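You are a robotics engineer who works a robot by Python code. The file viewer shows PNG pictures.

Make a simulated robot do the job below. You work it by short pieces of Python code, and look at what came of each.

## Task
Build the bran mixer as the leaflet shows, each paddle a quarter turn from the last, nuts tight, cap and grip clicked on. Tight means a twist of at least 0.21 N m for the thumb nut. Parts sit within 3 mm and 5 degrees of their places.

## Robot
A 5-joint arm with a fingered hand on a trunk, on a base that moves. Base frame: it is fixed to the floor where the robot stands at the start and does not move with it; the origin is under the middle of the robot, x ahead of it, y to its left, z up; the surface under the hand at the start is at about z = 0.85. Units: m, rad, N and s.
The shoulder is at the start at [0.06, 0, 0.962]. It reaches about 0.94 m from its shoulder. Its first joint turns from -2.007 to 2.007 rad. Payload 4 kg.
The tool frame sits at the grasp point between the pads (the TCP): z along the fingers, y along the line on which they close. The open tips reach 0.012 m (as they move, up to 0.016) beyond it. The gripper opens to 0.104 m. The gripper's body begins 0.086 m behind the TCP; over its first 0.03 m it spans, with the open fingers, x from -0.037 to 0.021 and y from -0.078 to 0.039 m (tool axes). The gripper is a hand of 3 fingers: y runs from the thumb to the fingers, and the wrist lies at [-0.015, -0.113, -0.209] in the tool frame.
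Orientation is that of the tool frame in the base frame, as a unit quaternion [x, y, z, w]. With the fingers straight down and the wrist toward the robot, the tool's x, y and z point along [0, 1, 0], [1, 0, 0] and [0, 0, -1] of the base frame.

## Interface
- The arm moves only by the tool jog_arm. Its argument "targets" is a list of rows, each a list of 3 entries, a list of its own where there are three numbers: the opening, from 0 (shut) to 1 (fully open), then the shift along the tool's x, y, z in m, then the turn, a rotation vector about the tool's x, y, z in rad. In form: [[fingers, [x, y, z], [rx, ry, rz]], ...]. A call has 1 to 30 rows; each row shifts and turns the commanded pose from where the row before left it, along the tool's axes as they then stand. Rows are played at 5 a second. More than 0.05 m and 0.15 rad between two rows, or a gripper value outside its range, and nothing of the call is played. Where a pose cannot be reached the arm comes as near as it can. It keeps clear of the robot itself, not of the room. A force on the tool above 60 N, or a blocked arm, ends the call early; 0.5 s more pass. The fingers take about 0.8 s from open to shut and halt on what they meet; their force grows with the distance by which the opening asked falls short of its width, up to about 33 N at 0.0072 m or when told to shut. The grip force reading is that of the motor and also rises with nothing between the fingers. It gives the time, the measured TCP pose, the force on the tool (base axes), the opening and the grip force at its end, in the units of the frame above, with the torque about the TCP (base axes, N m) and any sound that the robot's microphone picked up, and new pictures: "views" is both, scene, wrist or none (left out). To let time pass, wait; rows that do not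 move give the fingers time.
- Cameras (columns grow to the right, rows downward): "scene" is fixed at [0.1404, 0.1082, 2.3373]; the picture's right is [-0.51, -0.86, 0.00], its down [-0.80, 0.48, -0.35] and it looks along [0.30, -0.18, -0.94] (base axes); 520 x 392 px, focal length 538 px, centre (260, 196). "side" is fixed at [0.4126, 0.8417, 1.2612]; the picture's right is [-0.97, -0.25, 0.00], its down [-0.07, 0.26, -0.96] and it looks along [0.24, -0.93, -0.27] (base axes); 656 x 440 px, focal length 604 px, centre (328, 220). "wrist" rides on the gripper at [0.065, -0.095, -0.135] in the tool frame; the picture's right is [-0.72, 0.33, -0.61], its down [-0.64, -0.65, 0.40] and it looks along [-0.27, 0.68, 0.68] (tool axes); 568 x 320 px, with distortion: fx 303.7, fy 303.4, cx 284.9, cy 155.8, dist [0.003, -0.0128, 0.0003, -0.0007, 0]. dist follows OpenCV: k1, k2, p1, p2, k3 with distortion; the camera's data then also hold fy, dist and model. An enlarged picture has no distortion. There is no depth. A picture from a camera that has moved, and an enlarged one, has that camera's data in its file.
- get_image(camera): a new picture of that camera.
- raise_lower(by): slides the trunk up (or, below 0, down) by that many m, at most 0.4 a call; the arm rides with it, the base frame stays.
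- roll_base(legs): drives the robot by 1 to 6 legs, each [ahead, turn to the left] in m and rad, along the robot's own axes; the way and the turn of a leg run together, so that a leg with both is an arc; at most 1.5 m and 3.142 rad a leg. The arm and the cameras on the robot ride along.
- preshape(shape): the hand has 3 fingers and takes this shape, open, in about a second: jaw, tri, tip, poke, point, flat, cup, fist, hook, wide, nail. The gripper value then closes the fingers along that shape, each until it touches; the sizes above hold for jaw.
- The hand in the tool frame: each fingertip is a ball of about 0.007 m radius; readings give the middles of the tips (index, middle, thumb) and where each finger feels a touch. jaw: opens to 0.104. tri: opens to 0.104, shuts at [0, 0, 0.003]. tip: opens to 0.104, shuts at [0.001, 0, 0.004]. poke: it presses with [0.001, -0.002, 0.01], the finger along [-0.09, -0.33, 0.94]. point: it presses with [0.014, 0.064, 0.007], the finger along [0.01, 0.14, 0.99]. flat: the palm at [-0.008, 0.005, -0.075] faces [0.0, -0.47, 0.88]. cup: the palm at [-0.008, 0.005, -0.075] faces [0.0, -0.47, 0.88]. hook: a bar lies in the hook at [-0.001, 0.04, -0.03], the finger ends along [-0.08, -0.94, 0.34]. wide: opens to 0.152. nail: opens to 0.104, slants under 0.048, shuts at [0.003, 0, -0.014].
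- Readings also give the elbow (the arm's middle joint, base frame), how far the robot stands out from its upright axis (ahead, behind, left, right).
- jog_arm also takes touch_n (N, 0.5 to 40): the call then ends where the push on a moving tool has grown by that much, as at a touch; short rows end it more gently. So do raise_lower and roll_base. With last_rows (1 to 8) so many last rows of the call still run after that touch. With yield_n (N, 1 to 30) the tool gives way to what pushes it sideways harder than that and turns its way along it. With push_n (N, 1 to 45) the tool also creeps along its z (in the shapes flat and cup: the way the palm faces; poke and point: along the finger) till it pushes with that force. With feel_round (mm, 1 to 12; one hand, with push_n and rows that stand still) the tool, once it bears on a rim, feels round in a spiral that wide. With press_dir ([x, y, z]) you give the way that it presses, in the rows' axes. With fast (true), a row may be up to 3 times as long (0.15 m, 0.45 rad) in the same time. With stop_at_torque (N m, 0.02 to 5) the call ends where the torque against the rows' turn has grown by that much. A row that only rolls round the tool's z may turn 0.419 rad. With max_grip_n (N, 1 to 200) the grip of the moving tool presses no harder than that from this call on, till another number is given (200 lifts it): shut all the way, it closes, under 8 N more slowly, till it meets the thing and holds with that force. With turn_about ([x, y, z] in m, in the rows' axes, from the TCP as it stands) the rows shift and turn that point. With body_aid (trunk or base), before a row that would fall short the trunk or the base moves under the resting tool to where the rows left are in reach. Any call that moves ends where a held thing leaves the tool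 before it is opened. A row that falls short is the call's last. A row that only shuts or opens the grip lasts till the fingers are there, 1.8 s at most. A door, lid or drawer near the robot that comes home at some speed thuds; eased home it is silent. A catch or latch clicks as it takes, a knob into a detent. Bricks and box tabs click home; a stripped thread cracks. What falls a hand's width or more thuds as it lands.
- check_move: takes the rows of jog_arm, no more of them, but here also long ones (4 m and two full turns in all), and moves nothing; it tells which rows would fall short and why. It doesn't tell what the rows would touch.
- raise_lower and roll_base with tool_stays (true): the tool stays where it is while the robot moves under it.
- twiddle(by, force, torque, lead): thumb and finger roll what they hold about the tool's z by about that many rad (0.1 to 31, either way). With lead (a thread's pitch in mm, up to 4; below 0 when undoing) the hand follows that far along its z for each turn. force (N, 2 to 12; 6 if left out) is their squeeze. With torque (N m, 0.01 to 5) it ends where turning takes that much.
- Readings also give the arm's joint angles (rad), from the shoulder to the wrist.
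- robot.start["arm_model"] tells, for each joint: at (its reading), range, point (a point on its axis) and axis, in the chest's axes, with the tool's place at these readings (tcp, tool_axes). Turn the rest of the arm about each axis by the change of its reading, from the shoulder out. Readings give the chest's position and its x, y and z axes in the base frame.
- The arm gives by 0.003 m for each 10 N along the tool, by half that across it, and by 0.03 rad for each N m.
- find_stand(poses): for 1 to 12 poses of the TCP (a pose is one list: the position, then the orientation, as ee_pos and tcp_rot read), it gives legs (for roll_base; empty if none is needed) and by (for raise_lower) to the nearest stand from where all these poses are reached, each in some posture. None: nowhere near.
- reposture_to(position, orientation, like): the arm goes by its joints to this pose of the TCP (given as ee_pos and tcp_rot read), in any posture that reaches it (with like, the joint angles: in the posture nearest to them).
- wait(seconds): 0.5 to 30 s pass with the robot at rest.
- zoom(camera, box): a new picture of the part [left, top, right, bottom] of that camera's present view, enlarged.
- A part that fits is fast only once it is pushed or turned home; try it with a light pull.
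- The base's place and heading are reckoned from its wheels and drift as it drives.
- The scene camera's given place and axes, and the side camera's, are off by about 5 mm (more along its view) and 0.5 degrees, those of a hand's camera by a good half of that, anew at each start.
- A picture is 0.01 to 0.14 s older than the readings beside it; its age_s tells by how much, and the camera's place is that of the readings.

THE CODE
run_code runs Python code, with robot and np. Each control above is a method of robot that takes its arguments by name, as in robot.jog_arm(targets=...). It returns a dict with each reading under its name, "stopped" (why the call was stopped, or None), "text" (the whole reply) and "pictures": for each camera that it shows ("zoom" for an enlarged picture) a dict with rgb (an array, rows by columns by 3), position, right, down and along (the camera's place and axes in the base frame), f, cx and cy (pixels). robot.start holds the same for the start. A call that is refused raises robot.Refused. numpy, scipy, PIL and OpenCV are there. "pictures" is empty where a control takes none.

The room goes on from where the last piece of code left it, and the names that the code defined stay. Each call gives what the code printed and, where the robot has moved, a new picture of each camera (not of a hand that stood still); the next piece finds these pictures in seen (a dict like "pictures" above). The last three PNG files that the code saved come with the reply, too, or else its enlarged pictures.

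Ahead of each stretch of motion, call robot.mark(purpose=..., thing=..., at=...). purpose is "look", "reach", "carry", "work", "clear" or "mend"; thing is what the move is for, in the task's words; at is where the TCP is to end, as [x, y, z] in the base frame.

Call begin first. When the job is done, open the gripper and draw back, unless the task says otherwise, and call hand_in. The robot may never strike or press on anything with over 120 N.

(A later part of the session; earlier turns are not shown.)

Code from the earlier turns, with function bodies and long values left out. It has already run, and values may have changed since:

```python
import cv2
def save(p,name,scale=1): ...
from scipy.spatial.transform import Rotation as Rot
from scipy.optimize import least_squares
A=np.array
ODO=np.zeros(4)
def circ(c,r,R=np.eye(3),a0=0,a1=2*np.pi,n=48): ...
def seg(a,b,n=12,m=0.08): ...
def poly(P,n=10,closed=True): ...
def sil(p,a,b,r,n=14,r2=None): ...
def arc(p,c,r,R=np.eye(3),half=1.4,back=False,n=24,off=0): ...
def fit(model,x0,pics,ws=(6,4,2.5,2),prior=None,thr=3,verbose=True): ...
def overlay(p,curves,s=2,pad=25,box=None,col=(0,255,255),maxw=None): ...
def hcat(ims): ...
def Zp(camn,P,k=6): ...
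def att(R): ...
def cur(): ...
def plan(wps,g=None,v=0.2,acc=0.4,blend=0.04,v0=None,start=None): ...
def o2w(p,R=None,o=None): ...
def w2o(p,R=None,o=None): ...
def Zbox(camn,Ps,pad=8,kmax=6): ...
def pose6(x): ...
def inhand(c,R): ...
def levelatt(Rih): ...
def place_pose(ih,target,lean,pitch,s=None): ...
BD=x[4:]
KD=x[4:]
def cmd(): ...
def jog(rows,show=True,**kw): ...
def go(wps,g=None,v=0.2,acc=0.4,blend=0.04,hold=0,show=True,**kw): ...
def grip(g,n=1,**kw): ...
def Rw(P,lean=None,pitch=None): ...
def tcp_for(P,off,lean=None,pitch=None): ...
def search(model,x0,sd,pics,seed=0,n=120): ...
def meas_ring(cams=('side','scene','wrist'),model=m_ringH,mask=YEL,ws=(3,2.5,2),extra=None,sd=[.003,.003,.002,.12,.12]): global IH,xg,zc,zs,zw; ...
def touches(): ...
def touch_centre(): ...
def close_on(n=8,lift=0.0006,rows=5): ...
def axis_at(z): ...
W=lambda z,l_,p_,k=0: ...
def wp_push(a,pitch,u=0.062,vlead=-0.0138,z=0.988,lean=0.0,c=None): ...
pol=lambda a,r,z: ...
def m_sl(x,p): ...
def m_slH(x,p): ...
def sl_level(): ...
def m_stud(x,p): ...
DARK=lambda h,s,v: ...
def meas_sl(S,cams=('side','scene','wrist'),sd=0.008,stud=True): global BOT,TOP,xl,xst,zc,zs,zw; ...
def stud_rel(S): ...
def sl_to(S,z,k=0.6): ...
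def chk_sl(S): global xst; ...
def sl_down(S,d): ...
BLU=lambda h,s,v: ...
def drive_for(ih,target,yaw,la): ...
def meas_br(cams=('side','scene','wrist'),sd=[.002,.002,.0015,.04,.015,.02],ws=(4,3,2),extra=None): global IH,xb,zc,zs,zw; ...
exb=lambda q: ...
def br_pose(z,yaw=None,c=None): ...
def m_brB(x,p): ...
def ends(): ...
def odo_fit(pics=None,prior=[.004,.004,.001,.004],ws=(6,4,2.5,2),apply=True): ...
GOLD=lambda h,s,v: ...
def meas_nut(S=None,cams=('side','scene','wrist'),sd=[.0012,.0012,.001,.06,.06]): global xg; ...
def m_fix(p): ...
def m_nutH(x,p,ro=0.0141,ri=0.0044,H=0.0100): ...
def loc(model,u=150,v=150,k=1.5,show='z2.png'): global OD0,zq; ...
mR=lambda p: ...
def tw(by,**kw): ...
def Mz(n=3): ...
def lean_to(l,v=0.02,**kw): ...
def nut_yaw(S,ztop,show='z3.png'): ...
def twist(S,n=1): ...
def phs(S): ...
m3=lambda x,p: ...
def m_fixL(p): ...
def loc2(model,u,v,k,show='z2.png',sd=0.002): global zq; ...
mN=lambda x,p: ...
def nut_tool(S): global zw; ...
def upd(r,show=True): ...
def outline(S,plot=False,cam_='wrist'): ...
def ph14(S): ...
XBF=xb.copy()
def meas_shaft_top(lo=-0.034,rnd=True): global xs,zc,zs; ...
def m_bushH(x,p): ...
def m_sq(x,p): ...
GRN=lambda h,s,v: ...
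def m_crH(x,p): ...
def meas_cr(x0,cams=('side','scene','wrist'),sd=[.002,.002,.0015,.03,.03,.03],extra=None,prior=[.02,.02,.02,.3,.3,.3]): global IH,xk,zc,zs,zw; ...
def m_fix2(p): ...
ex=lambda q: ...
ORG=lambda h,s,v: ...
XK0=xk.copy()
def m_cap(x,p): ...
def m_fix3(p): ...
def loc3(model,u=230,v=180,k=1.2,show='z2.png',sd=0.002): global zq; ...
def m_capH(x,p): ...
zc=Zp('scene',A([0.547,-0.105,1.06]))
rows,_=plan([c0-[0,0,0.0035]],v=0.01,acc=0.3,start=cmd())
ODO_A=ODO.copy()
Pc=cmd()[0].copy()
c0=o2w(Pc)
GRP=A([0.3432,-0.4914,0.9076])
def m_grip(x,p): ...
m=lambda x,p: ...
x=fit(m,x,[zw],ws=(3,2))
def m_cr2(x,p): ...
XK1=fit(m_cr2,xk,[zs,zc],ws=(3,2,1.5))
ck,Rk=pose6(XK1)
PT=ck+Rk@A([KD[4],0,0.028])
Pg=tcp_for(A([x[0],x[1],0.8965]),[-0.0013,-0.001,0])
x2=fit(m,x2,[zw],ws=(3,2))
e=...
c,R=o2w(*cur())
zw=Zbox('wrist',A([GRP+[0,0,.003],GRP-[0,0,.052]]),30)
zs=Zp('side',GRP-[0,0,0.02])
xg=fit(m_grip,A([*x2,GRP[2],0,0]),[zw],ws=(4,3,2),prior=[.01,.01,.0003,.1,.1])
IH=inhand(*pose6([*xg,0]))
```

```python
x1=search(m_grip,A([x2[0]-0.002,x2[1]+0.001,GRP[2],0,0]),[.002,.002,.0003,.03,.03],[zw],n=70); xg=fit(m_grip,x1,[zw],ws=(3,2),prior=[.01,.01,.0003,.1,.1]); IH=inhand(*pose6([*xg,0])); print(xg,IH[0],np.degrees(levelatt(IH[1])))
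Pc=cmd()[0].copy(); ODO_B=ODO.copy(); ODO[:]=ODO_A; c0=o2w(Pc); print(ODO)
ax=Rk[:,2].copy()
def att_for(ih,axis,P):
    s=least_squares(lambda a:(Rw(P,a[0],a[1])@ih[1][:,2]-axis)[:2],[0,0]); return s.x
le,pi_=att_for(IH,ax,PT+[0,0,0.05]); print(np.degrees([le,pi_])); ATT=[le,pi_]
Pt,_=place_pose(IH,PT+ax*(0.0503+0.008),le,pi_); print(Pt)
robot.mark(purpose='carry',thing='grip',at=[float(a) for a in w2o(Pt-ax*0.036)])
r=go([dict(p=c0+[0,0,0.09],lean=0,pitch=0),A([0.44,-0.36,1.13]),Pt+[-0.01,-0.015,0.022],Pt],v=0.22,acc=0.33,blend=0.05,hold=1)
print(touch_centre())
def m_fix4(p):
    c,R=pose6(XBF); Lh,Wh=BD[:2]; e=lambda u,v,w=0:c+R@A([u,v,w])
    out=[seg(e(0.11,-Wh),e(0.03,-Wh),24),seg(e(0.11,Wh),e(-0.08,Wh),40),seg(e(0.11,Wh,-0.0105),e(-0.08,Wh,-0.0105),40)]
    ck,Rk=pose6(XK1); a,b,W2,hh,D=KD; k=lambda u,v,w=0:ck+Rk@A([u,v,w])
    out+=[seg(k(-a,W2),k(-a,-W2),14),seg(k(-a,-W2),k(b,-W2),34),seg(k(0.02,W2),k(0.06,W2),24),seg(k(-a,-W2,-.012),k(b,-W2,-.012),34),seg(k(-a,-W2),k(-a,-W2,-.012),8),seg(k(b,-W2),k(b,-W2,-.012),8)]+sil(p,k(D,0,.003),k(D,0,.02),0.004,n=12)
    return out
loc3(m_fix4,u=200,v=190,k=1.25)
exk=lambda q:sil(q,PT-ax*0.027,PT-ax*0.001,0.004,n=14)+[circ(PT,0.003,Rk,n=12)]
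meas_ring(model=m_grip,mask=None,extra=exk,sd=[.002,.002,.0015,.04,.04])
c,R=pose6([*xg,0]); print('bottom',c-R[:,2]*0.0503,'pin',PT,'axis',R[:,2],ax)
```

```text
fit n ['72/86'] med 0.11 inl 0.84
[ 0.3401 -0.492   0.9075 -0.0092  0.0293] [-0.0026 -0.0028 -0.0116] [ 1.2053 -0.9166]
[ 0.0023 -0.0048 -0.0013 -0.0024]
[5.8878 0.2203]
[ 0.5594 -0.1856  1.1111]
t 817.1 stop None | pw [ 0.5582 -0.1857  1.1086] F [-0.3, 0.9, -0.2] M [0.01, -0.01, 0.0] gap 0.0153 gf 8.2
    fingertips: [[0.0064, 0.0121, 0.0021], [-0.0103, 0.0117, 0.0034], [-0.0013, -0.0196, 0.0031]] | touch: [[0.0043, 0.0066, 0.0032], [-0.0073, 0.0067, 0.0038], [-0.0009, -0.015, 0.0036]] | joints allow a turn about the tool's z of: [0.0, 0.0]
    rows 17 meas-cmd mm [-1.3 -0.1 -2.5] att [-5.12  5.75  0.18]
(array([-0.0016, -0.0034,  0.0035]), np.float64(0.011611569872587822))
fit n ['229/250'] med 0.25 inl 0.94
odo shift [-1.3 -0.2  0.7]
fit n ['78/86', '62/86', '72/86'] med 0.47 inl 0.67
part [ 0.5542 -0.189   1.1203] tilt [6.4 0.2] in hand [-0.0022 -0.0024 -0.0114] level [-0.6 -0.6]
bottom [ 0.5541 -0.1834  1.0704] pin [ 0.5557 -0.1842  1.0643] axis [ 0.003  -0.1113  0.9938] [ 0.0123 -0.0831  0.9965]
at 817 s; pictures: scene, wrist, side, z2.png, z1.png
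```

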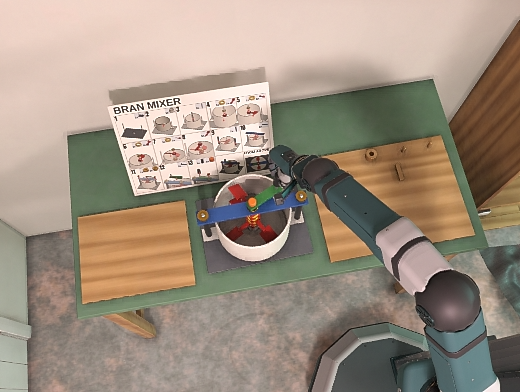

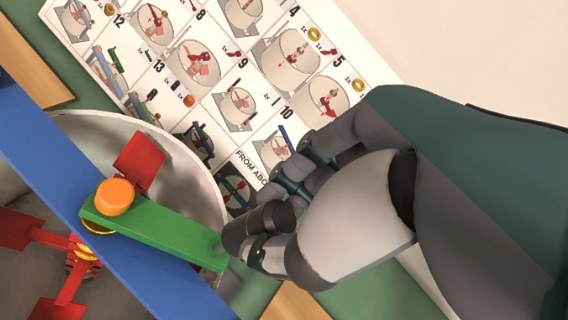

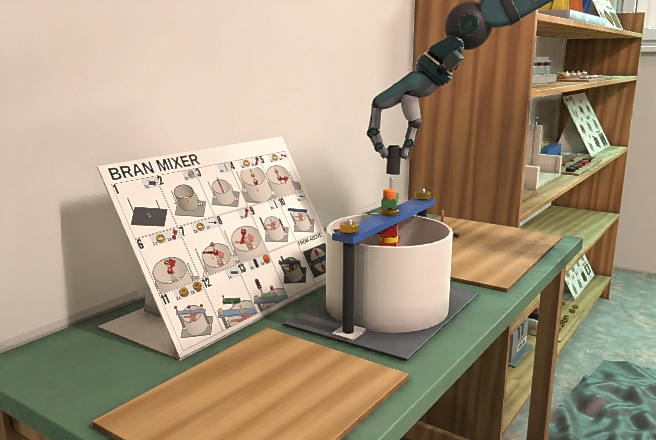

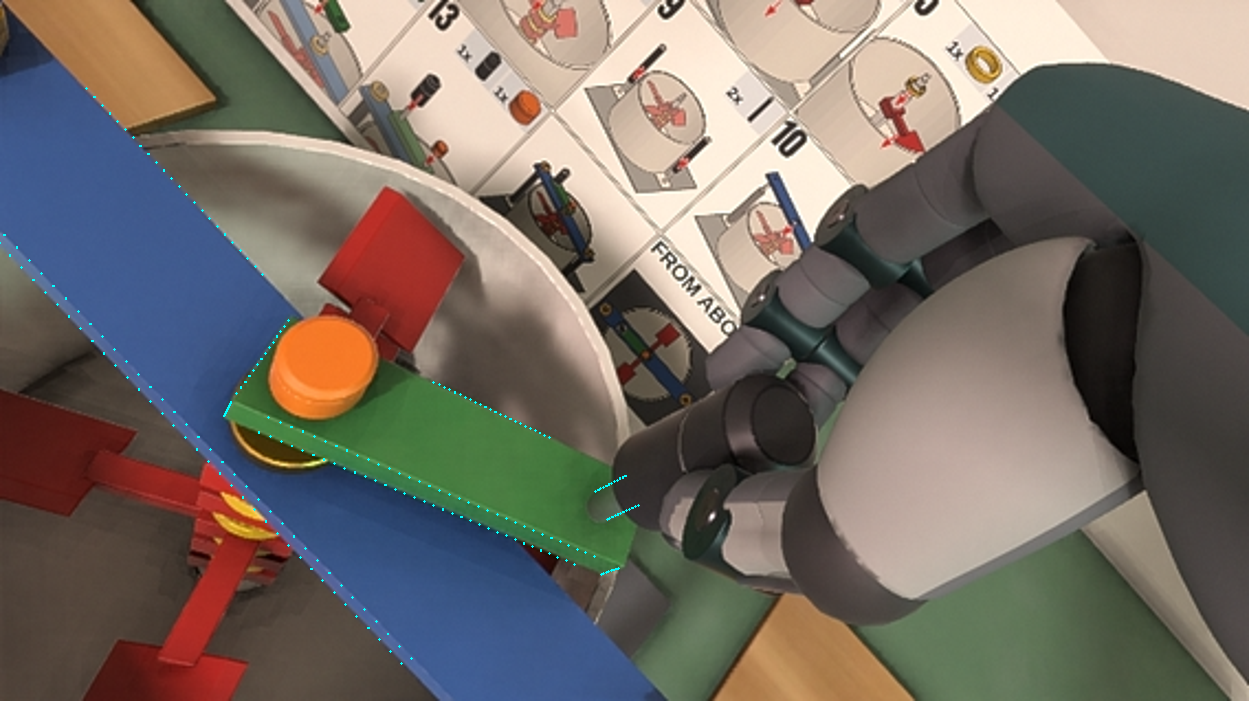

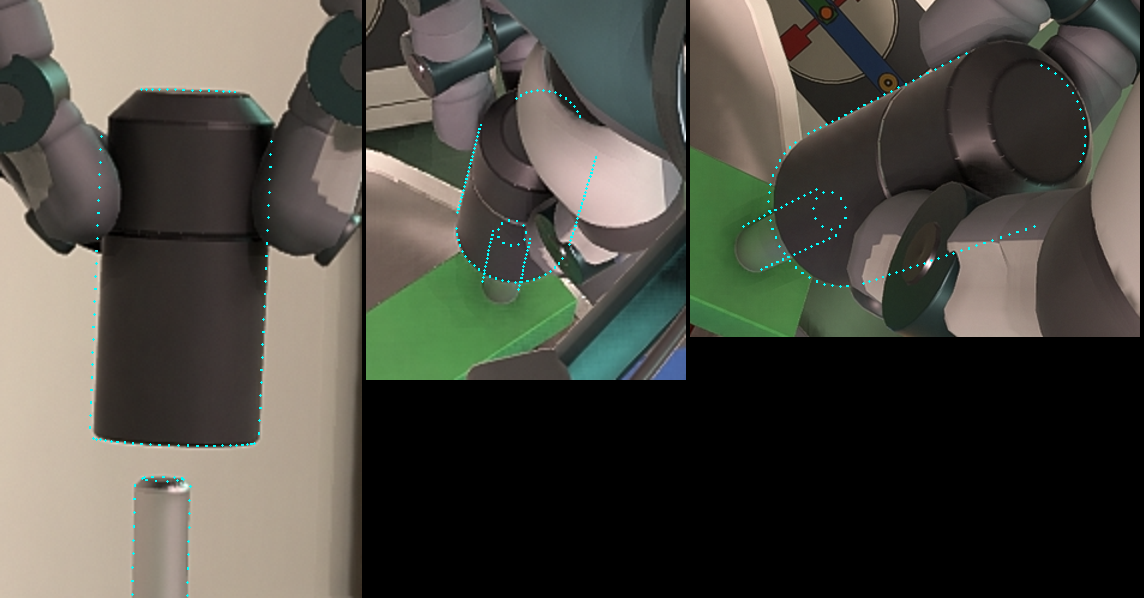

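```python
def m_grip(x,p):
    c,R=pose6([*x[:5],0]); ro=0.0119; Hc=0.0500
    out=[arc(p,c-R[:,2]*Hc,ro-0.0002,R,half=1.3)]+sil(p,c-R[:,2]*(.022 if p['cam']=='side' else .007),c-R[:,2]*.049,ro,n=24)
    out.append(arc(p,c-R[:,2]*0.0002,0.0078,R,back=True,half=1.0,n=14))
    return out
meas_ring(model=m_grip,mask=None,extra=exk,sd=[.0005,.0005,.0005,.01,.01])
c,R=pose6([*xg,0]); print('bottom',c-R[:,2]*0.05,'pin',PT,'axis',R[:,2],ax)
le,pi_=att_for(IH,ax,PT+[0,0,0.05]); print(np.degrees([le,pi_])); ATT=[le,pi_]
e=(cur()[0]-cmd()[0])
Pt,_=place_pose(IH,PT+ax*(0.05+0.002),le,pi_); print(Pt,e)
r=go([Pt-e*[0.5,0.5,0.3]],v=0.015,acc=0.2,hold=1)
loc3(m_fix4,u=200,v=190,k=1.25,show=None)
meas_ring(model=m_grip,mask=None,extra=exk,sd=[.001,.001,.001,.02,.02])
c,R=pose6([*xg,0]); print('bottom',c-R[:,2]*0.05,'pin',PT,'axis',R[:,2],ax)
```

```text
fit n ['86/86', '64/86', '54/86'] med 0.2 inl 0.8
part [ 0.5535 -0.1878  1.1203] tilt [ 5.4 -0.4] in hand [-0.0011 -0.0032 -0.0113] level [0.3 0.1]
bottom [ 0.5538 -0.1831  1.0706] pin [ 0.5557 -0.1842  1.0643] axis [-0.0068 -0.0945  0.9955] [ 0.0123 -0.0831  0.9965]
[5.0165 1.1232]
[ 0.5595 -0.1867  1.1049] [-0.0013 -0.0001 -0.0025]
t 818.3 stop None | pw [ 0.5593 -0.1865  1.1038] F [-1.0, -0.2, -1.1] M [0.0, -0.03, 0.01] gap 0.0171 gf 8.7
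    fingertips: [[0.0059, 0.0108, 0.0032], [-0.0103, 0.0117, 0.0034], [-0.0002, -0.0198, 0.0035]] | touch: [[0.004, 0.0068, 0.0029], [-0.008, 0.0055, 0.0044], [0.0, -0.0148, 0.0032]] | joints allow a turn about the tool's z of: [0.0, 0.0]
    rows 5 meas-cmd mm [-0.8  0.2 -1.8] att [-4.51  5.23  1.1 ]
fit n ['225/250'] med 0.28 inl 0.95
odo shift [ 0.4 -0.3  1.1]
fit n ['86/86', '58/86', '62/86'] med 0.2 inl 0.84
part [ 0.5557 -0.1882  1.1156] tilt [3.5 1.2] in hand [-0.0008 -0.0041 -0.0107] level [ 1.8 -0.4]
bottom [ 0.5546 -0.1852  1.0657] pin [ 0.5557 -0.1842  1.0643] axis [ 0.0208 -0.0613  0.9979] [ 0.0123 -0.0831  0.9965]
at 818 s; pictures: scene, wrist, side, z1.png
```

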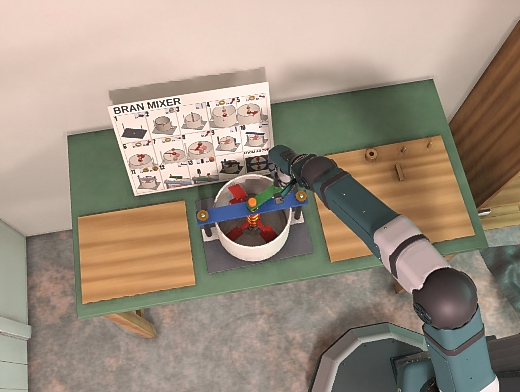

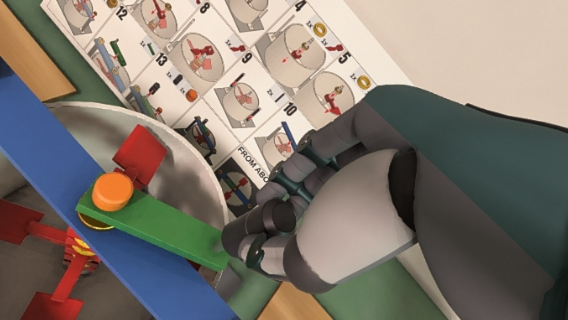

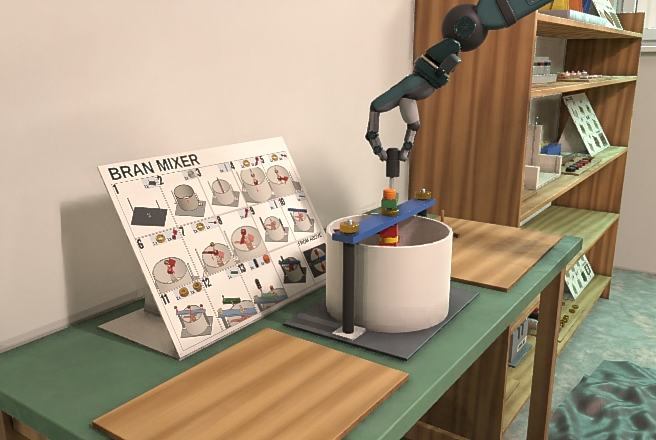

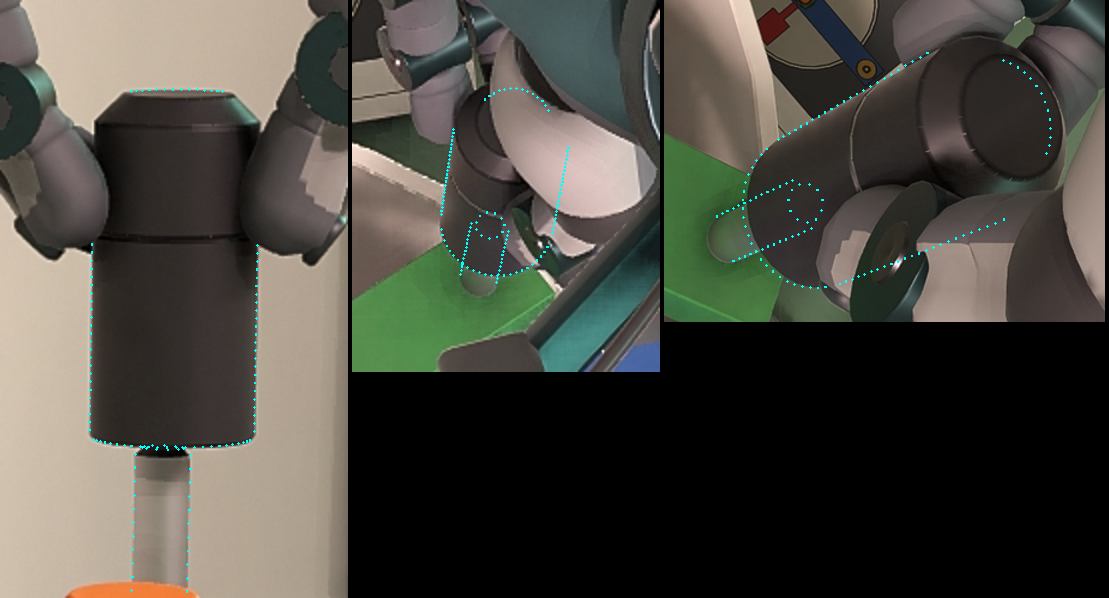

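```python
p,R=cmd(); P0=o2w(p)+[0.0013,0.0006,0]
r=go([P0,P0-ax*0.024],v=0.014,acc=0.15,blend=0.0008,touch_n=2.5)
print(touches())
meas_ring(model=m_grip,mask=None,extra=exk,sd=[.001,.001,.002,.03,.03])
c,R=pose6([*xg,0]); print('bottom',c-R[:,2]*0.05,'pin',PT,'axis',R[:,2],ax)
```

```text
t 820.7 stop None | pw [ 0.5608 -0.1851  1.0806] F [0.3, -0.2, -0.3] M [0.0, 0.0, -0.02] gap 0.017 gf 8.3
    fingertips: [[0.0059, 0.0108, 0.0032], [-0.0103, 0.0117, 0.0034], [-0.0002, -0.0198, 0.0035]] | touch: [[0.0044, 0.0068, 0.0026], [-0.0087, 0.0053, 0.0039], [-0.0006, -0.0148, 0.0032]] | joints allow a turn about the tool's z of: [0.0, 0.0]
    rows 10 meas-cmd mm [-0.7 -0.7 -2.2] att [-4.1   5.07  1.07]
[array([0.0044, 0.0068, 0.0026]), array([-0.0087,  0.0053,  0.0039]), array([-0.0006, -0.0148,  0.0032])]
fit n ['84/86', '61/86', '60/86'] med 0.17 inl 0.89
part [ 0.5572 -0.1857  1.0923] tilt [3.7 1.2] in hand [ 0.0001 -0.0038 -0.0117] level [ 1.4 -0.4]
bottom [ 0.5561 -0.1825  1.0424] pin [ 0.5557 -0.1842  1.0643] axis [ 0.0215 -0.0652  0.9976] [ 0.0123 -0.0831  0.9965]
at 821 s; pictures: scene, wrist, side, z1.png
```

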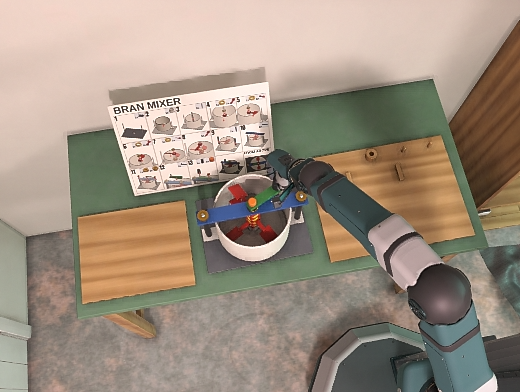

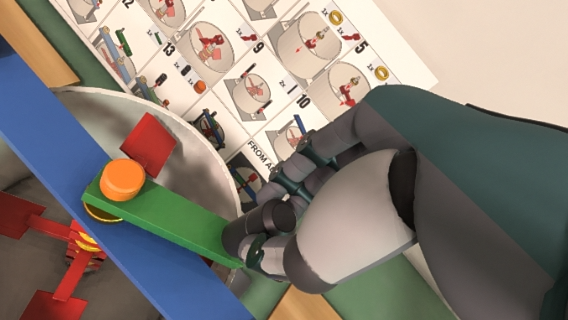

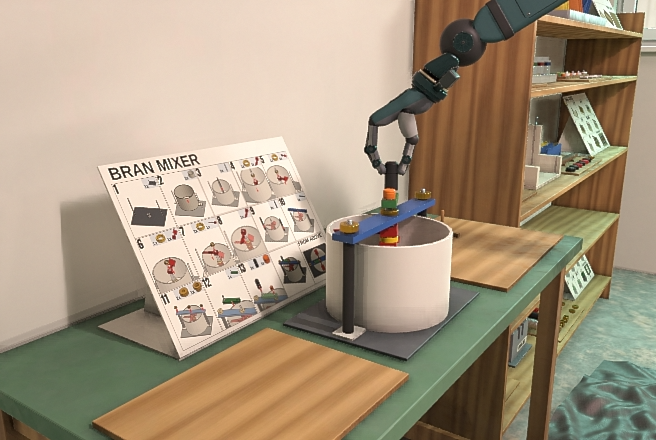

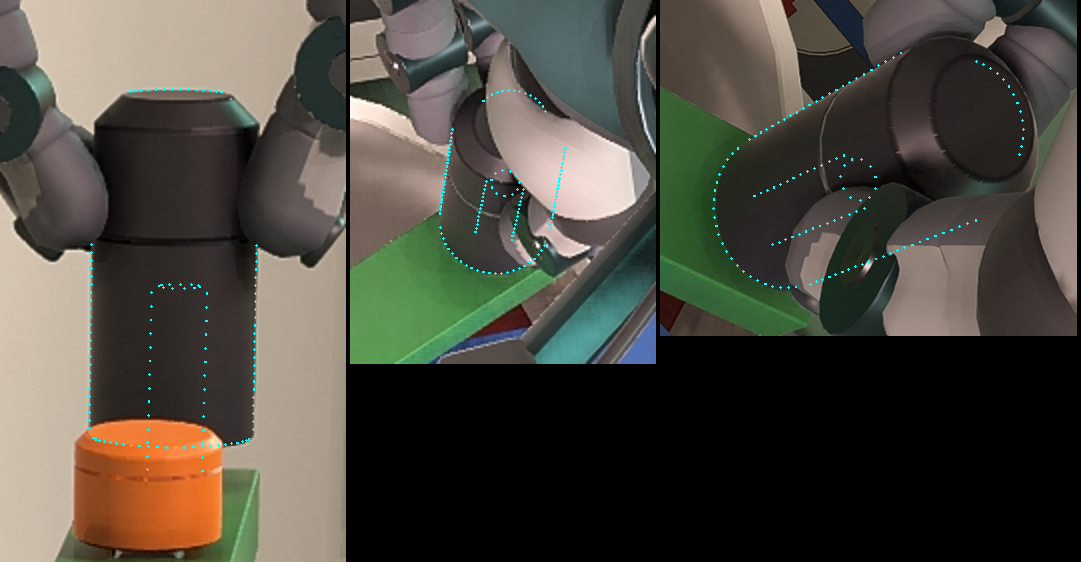

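```python
CEN=A([0.5474,-0.1047]); c,R=pose6([*xg,0]); b0=c-R[:,2]*0.05
a0=np.arctan2(b0[1]-CEN[1],b0[0]-CEN[0]); r0=np.linalg.norm(b0[:2]-CEN); a1=np.radians(71.1); print(np.degrees(a0),r0)
e0=(cur()[0]-cmd()[0]); wps=[]
for k,a in enumerate(np.linspace(a0,a1,32)):
    if k==0: continue
    f=k/31; u=A([np.cos(a),np.sin(a),0]); axis=A([0,0,1.])*np.cos(np.radians(3.6))+u*np.sin(np.radians(3.6))
    b=A([*CEN,b0[2]+0.0005])+u*(r0*(1-f)+0.0778*f); top=b+axis*0.05
    le,pi_=att_for(IH,axis,top); P,_=place_pose(IH,top,le,pi_); w=max(0,1-k/8)
    wps.append(dict(p=P-e0*A([w,w,0.7]),lean=le,pitch=pi_))
print(wps[0]['p'],o2w(cmd()[0]),wps[-1]['p'],np.degrees([wps[-1]['lean'],wps[-1]['pitch']]))
ATT=[wps[-1]['lean'],wps[-1]['pitch']]
robot.mark(purpose='work',thing='crank',at=[float(a) for a in w2o(wps[-1]['p'])])
r=go(wps,v=0.045,acc=0.1,blend=0.002,touch_n=10)
print(touches())
meas_ring(model=m_grip,mask=None,sd=[.002,.002,.002,.04,.04])
c,R=pose6([*xg,0]); b=c-R[:,2]*0.05; print('bottom',b,np.degrees(np.arctan2(b[1]-CEN[1],b[0]-CEN[0])),np.linalg.norm(b[:2]-CEN),'axis',R[:,2])
```

```text
-83.63044890689605 0.07826289205487148
[ 0.5678 -0.1832  1.0827] [ 0.5615 -0.1844  1.0828] [ 0.577  -0.0274  1.0826] [-1.4357  1.7432]
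t 830.0 stop None | pw [ 0.5755 -0.0278  1.0812] F [-0.3, -0.3, 0.1] M [0.01, -0.01, 0.01] gap 0.0161 gf 8.4
    fingertips: [[0.0058, 0.0122, 0.0035], [-0.0103, 0.0117, 0.0034], [-0.0002, -0.0198, 0.0035]] | touch: [[0.0045, 0.0072, 0.0028], [-0.009, 0.0074, 0.004], [0.0001, -0.0147, 0.0029]] | joints allow a turn about the tool's z of: [0.0, 0.0]
    rows 27 meas-cmd mm [-1.5 -0.4 -1.4] att [18.41 -1.27  1.77]
[array([0.0045, 0.0072, 0.0028]), array([-0.009 ,  0.0074,  0.004 ]), array([ 0.0001, -0.0147,  0.0029])]
fit n ['83/86', '57/86', '68/86'] med 0.32 inl 0.82
part [ 0.5742 -0.0294  1.0919] tilt [-1.9  0.8] in hand [-0.0013 -0.002  -0.0106] level [0.3 0.4]
bottom [ 0.5736 -0.031   1.0419] 70.43805821520505 0.07816721108578172 axis [0.0134 0.0331 0.9994]
at 830 s; pictures: scene, wrist, side, z1.png
```

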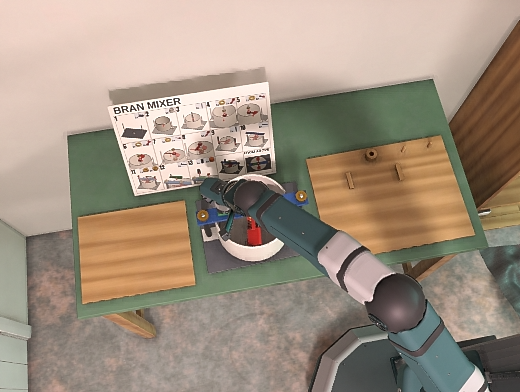

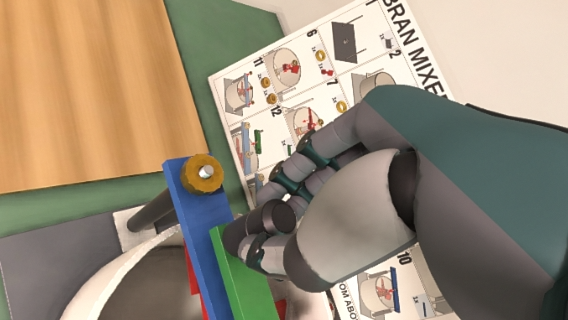

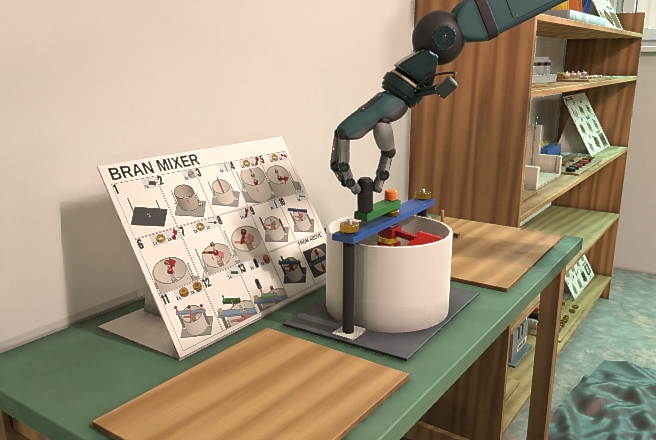

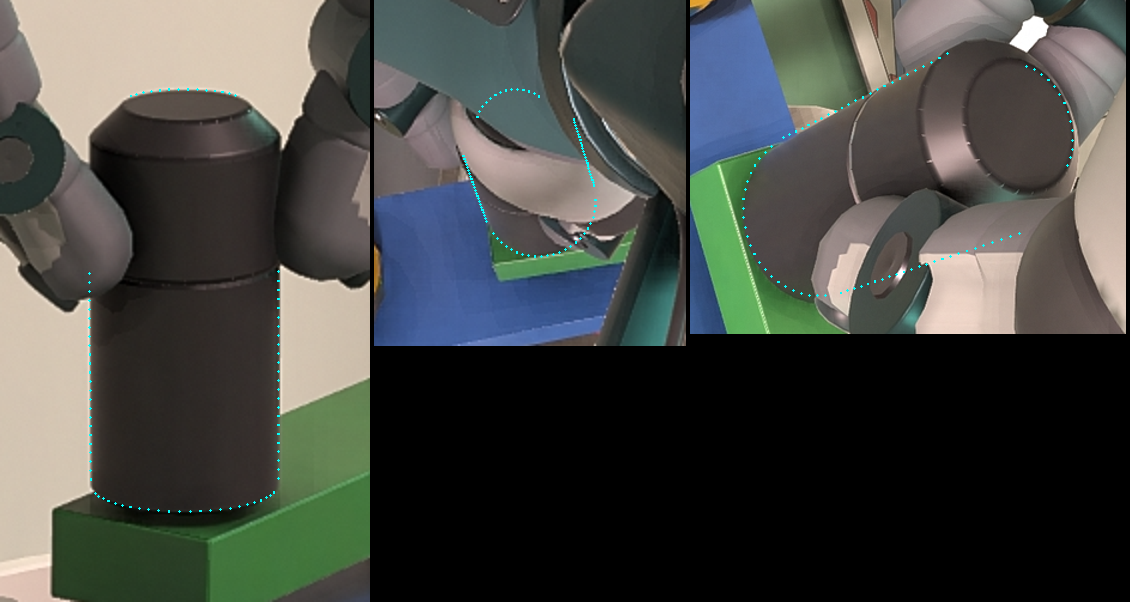

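```python
u=A([np.cos(a1),np.sin(a1),0]); axis=A([0,0,1.])*np.cos(np.radians(4.8))+u*np.sin(np.radians(4.8))
e0=(cur()[0]-cmd()[0]); wps=[]
for dz in (0.004,0.018):
    bb=b+u*0.0002-axis*dz+A([-0.0006,0.0004,0]); top=bb+axis*0.05; le,pi_=att_for(IH,axis,top); P,_=place_pose(IH,top,le,pi_); wps.append(dict(p=P-e0*A([.7,.7,1]),lean=le,pitch=pi_))
print(o2w(cmd()[0]),wps); ATT=[le,pi_]
robot.mark(purpose='work',thing='grip',at=[float(a) for a in w2o(wps[0]['p']-axis*0.002)])
r=go(wps,v=0.012,acc=0.15,blend=0.001,touch_n=14,max_grip_n=20)
print(touches())
meas_ring(model=m_grip,mask=None,sd=[.002,.002,.004,.04,.04])
c,R=pose6([*xg,0]); b2=c-R[:,2]*0.05; print('bottom',b2,'axis',R[:,2])
zs=Zp('side',A([0.562,-0.06,1.05])); save(cv2.resize(zs['rgb'],None,fx=2,fy=2,interpolation=cv2.INTER_CUBIC),'z2.png')
```

```text
[ 0.577  -0.0274  1.0826] [{'p': array([ 0.5763, -0.0254,  1.0784]), 'lean': np.float64(-0.05876235544490312), 'pitch': np.float64(0.062011583777656754)}, {'p': array([ 0.5759, -0.0265,  1.0644]), 'lean': np.float64(-0.058832194864584506), 'pitch': np.float64(0.06192948771777508)}]
SOUND 832.8 ['heard: snap']
t 832.8 stop None | pw [ 0.5751 -0.026   1.0698] F [1.4, 3.5, 12.0] M [-0.06, 0.08, 0.09] gap 0.0135 gf 20.4
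    fingertips: [[0.0076, 0.0099, 0.0038], [-0.0103, 0.0117, 0.0034], [0.0001, -0.0189, 0.0028]] | touch: [[0.0047, 0.0075, 0.0042], [-0.009, 0.0061, 0.0035], [0.0002, -0.0132, 0.0032]] | joints allow a turn about the tool's z of: [0.0, 0.0] | heard: snap
    rows 12 meas-cmd mm [-0.8  0.5  5.3] att [21.89 -3.52  3.16]
[array([0.0047, 0.0075, 0.0042]), array([-0.009 ,  0.0061,  0.0035]), array([ 0.0002, -0.0132,  0.0032])]
fit n ['76/86', '59/86', '56/86'] med 0.43 inl 0.79
part [ 0.5746 -0.0264  1.0815] tilt [-8.   1.1] in hand [-0.0009 -0.0012 -0.0116] level [ 3.5 -0.8]
bottom [ 0.5737 -0.0334  1.032 ] axis [0.0192 0.1395 0.99  ]
at 833 s; pictures: scene, wrist, side, z1.png, z2.png
```

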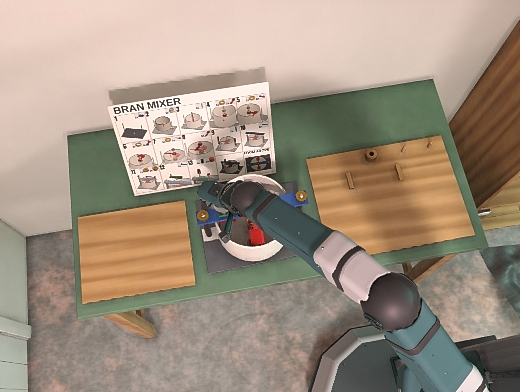

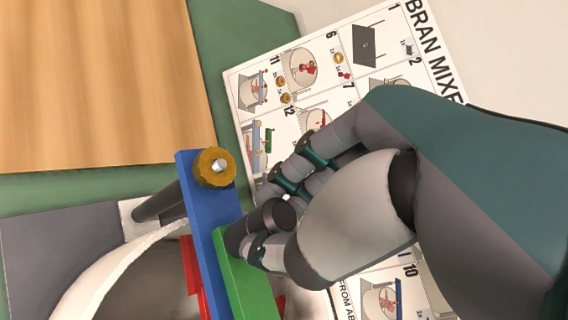

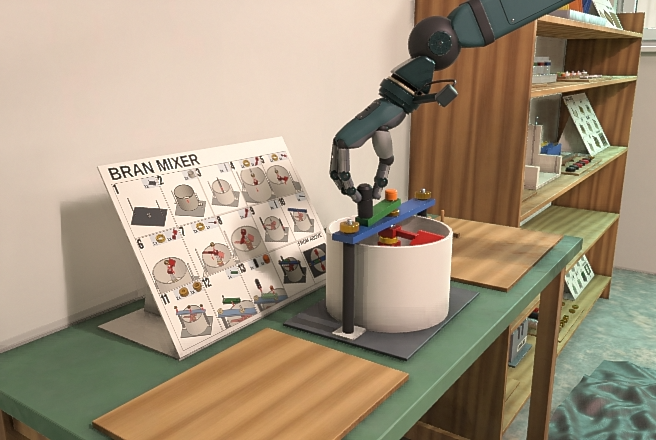

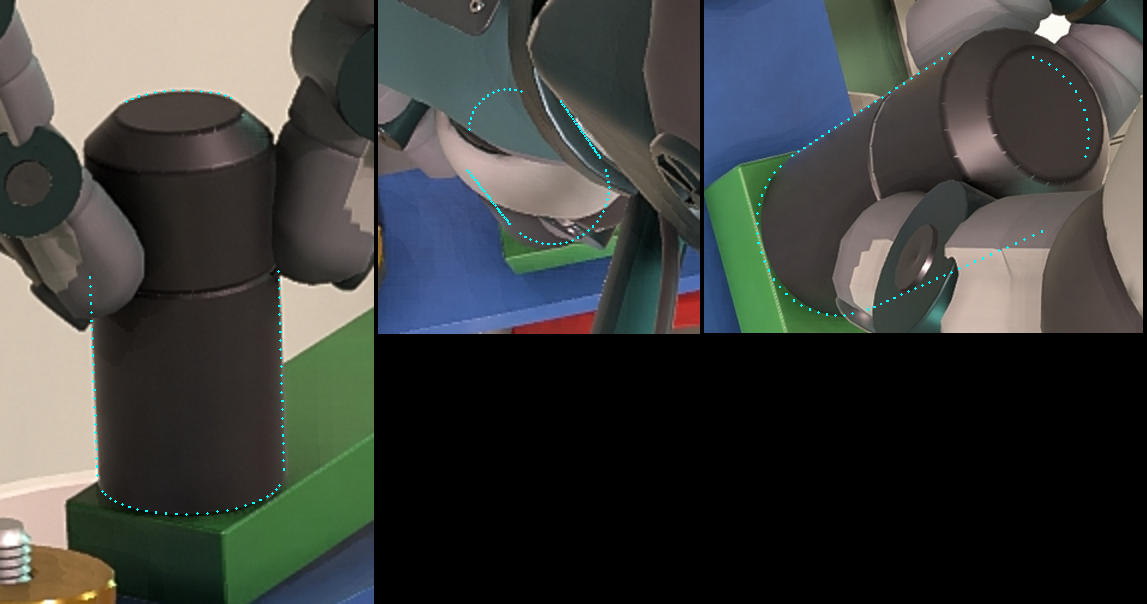

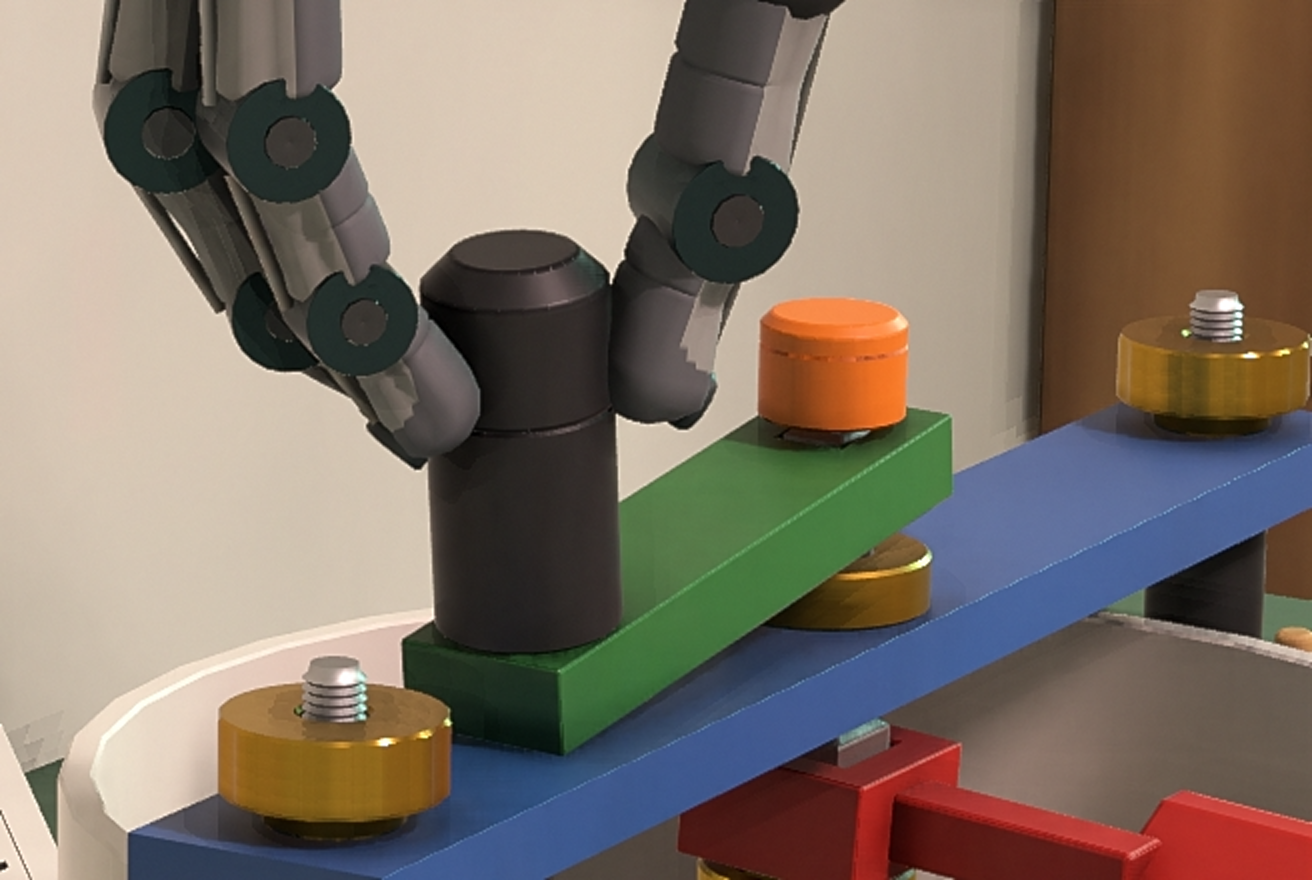

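```python
def wp_for(tilt_deg,gap=0.0,dz=0.0):
    t=np.radians(tilt_deg); axis=A([0,0,1.])*np.cos(t)+u*np.sin(t); ex_=u*np.cos(t)-A([0,0,1.])*np.sin(t)
    hole=A([CEN[0],CEN[1],1.0428])+u*0.0012*np.clip(tilt_deg/4.8,-1,1)
    top=hole+ex_*0.0763+axis*(0.0503+gap)+[0,0,dz]
    le,pi_=att_for(IH,axis,top); P,_=place_pose(IH,top,le,pi_); return dict(p=P,lean=le,pitch=pi_)
c,R=o2w(*cur()); IH=(A([-0.0012,-0.0020,-0.0114]),R.T@Rot.from_rotvec(np.cross([0,0,1],u)*np.radians(6.5)).as_matrix())
e0=A([-0.0008,0.0003,-0.0014])
W=[wp_for(t) for t in (6,3,0)]
for w in W: w['p']=w['p']-e0
print(o2w(cmd()[0]),[(w['p'],np.degrees([w['lean'],w['pitch']]).round(1)) for w in W])
robot.mark(purpose='work',thing='grip',at=[float(a) for a in w2o(W[-1]['p']+[0,0,0.008])])
r=go(W,v=0.02,acc=0.15,blend=0.002,max_grip_n=13)
za=Zp('side',A([0.562,-0.06,1.05]))
w=wp_for(-3,dz=0.006); w['p']=w['p']-e0
r=go([w],v=0.01,acc=0.15,hold=2,touch_n=3.5)
zb=Zp('side',A([0.562,-0.06,1.05]))
save(hcat([cv2.resize(q['rgb'],None,fx=1.45,fy=1.45,interpolation=cv2.INTER_CUBIC) for q in (za,zb)]),'z2.png')
```

```text
[ 0.5759 -0.0265  1.0644] [(array([ 0.576 , -0.0261,  1.0747]), array([-3.2,  2.8])), (array([ 0.5754, -0.0282,  1.079 ]), array([-1. ,  0.7])), (array([ 0.5747, -0.0308,  1.0832]), array([ 1.4, -1.1]))]
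t 835.3 stop None | pw [ 0.5724 -0.031   1.0813] F [0.4, 0.0, -0.4] M [0.0, -0.02, 0.03] gap 0.0149 gf 13.0
    fingertips: [[0.0057, 0.0107, 0.0026], [-0.0103, 0.0117, 0.0034], [-0.0012, -0.0195, 0.0027]] | touch: [[0.0038, 0.0071, 0.0029], [-0.0092, 0.0062, 0.0045], [-0.0007, -0.0158, 0.0025]] | joints allow a turn about the tool's z of: [0.0, 0.0]
    rows 11 meas-cmd mm [-2.3 -0.2 -1.9] att [14.23  1.35 -0.98]
t 838.2 stop stopped in row 11: the force on the tool changed by as much as was asked; the commanded pose now lies on the row's line, as far along as the tool got | pw [ 0.5727 -0.0319  1.0894] F [0.3, -0.4, -2.9] M [0.02, -0.03, 0.03] gap 0.0149 gf 13.0
    mean force: [0.5, -1.82, -3.3] | fingertips: [[0.0057, 0.0107, 0.0026], [-0.0103, 0.0117, 0.0034], [0.0003, -0.0208, 0.0032]] | touch: [[0.0036, 0.0068, 0.0032], [-0.0091, 0.0065, 0.0044], [-0.0003, -0.0148, 0.0022]] | joints allow a turn about the tool's z of: [0.0, 0.0] | stopped in row 11: the force on the tool changed by as much as was asked; the commanded pose now lies on the row's line, as far along as the tool got
    rows 11 meas-cmd mm [-0.3  1.5 -1.9] att [10.83  4.22 -2.76]
at 838 s; pictures: scene, wrist, side, z2.png
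```

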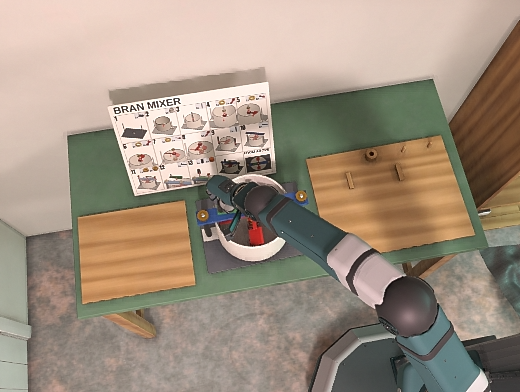

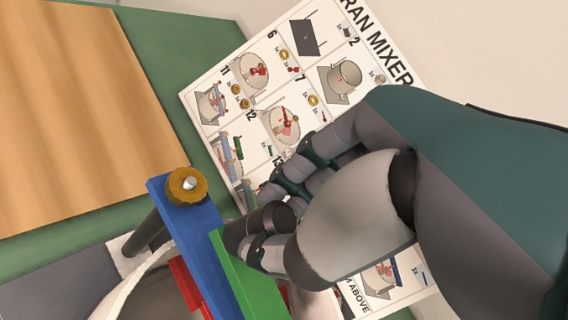

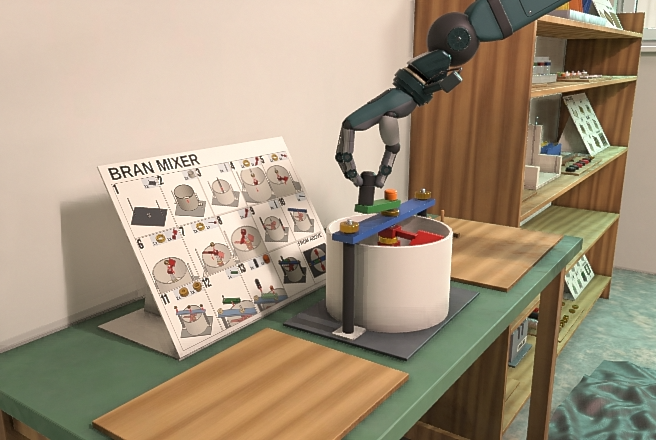

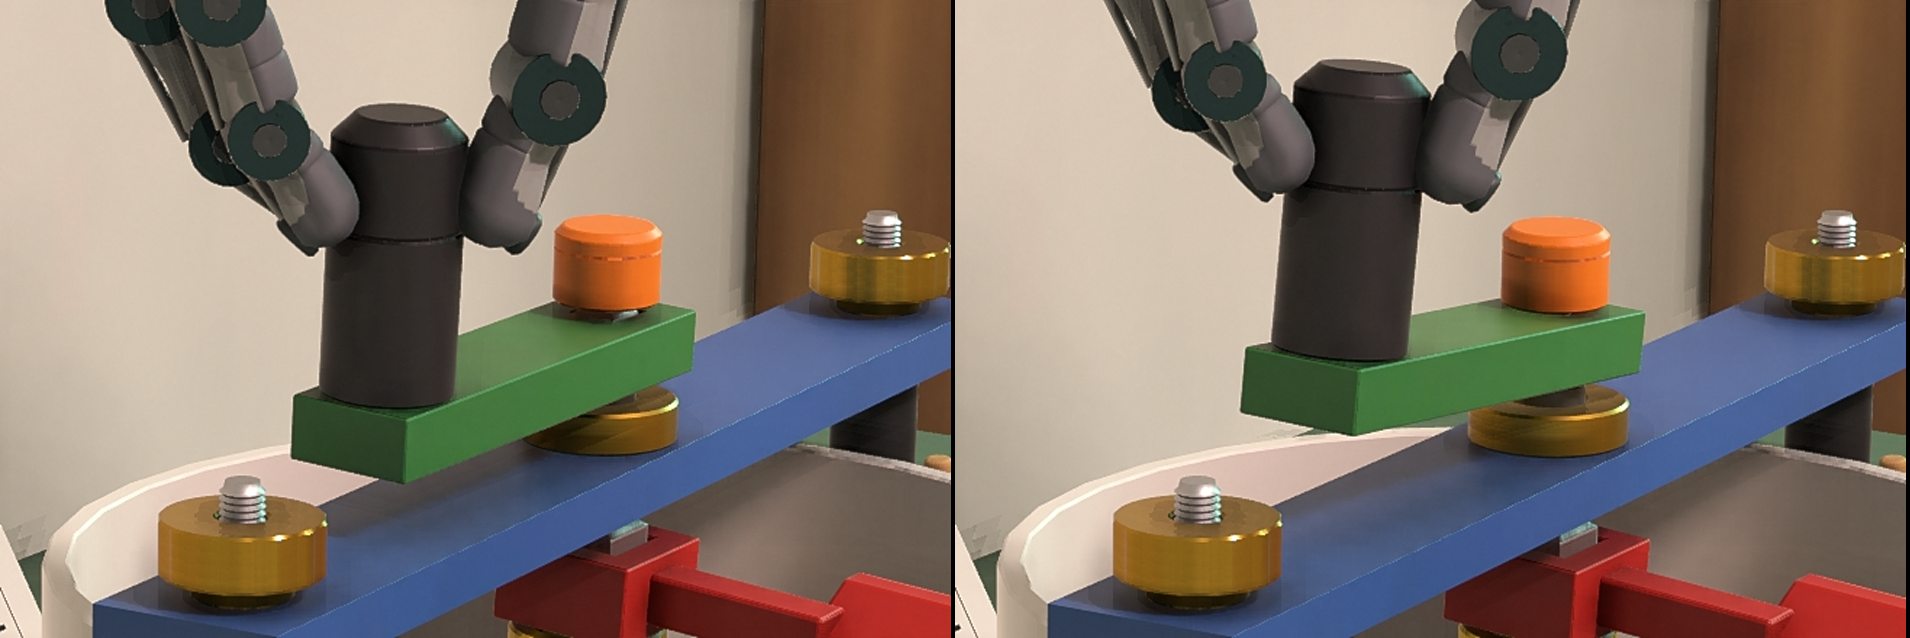

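```python
e0=A([-0.0010,0.0003,-0.0012])
W=[wp_for(t) for t in (-1.5,0,2,3.8)]
for w in W: w['p']=w['p']-e0
robot.mark(purpose='clear',thing='grip',at=[float(a) for a in w2o(A([0.40,-0.31,1.16]))])
r=go(W,v=0.018,acc=0.1,blend=0.002)
r=grip(0.42,3,show=False)
c0=o2w(cmd()[0]); e=att(cmd()[1]); ATT=[0,0]
r=go([dict(p=c0+[0,0,0.06],lean=e[1],pitch=e[2],g=0.5),dict(p=A([0.50,-0.14,1.165]),g=0.8),dict(p=A([0.39,-0.33,1.16]),g=1.0)],v=0.2,acc=0.3,blend=0.04,hold=1)
zs=Zp('side',A([0.555,-0.08,1.045])); zc=Zp('scene',A([0.555,-0.08,1.04]))
save(cv2.resize(zs['rgb'],None,fx=2.4,fy=2.4,interpolation=cv2.INTER_CUBIC),'z1.png')
zc2=Zp('scene',A([0.5465,-0.1049,0.96]),4); save(cv2.resize(zc2['rgb'],None,fx=2.5,fy=2.5,interpolation=cv2.INTER_CUBIC),'z2.png')
```

```text
t 840.9 stop None | pw [ 0.5763 -0.0275  1.0787] F [-0.8, 0.8, -0.4] M [0.0, 0.03, -0.08] gap 0.0145 gf 11.6
    fingertips: [[0.0057, 0.0107, 0.0026], [-0.0103, 0.0117, 0.0034], [0.0008, -0.0195, 0.003]] | touch: [[0.0047, 0.0081, 0.0023], [-0.0092, 0.0064, 0.0042], [0.0016, -0.0152, 0.0027]] | joints allow a turn about the tool's z of: [0.0, 0.0]
    rows 11 meas-cmd mm [0.5 0.  1. ] att [18.5  -1.38  1.13]
t 845.9 stop None | pw [ 0.3906 -0.329   1.1591] F [-0.3, 0.2, -0.2] M [-0.01, 0.02, 0.01] gap 0.0978 gf 0.1
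    fingertips: [[0.0066, 0.0585, 0.0037], [-0.0109, 0.0594, 0.004], [0.0003, -0.0592, 0.003]] | joints allow a turn about the tool's z of: [0.0, 0.0]
    rows 15 meas-cmd mm [ 0.6  1.  -0.9] att [-12.91   0.12   0.34]
at 846 s; pictures: scene, wrist, side, z1.png, z2.png
```

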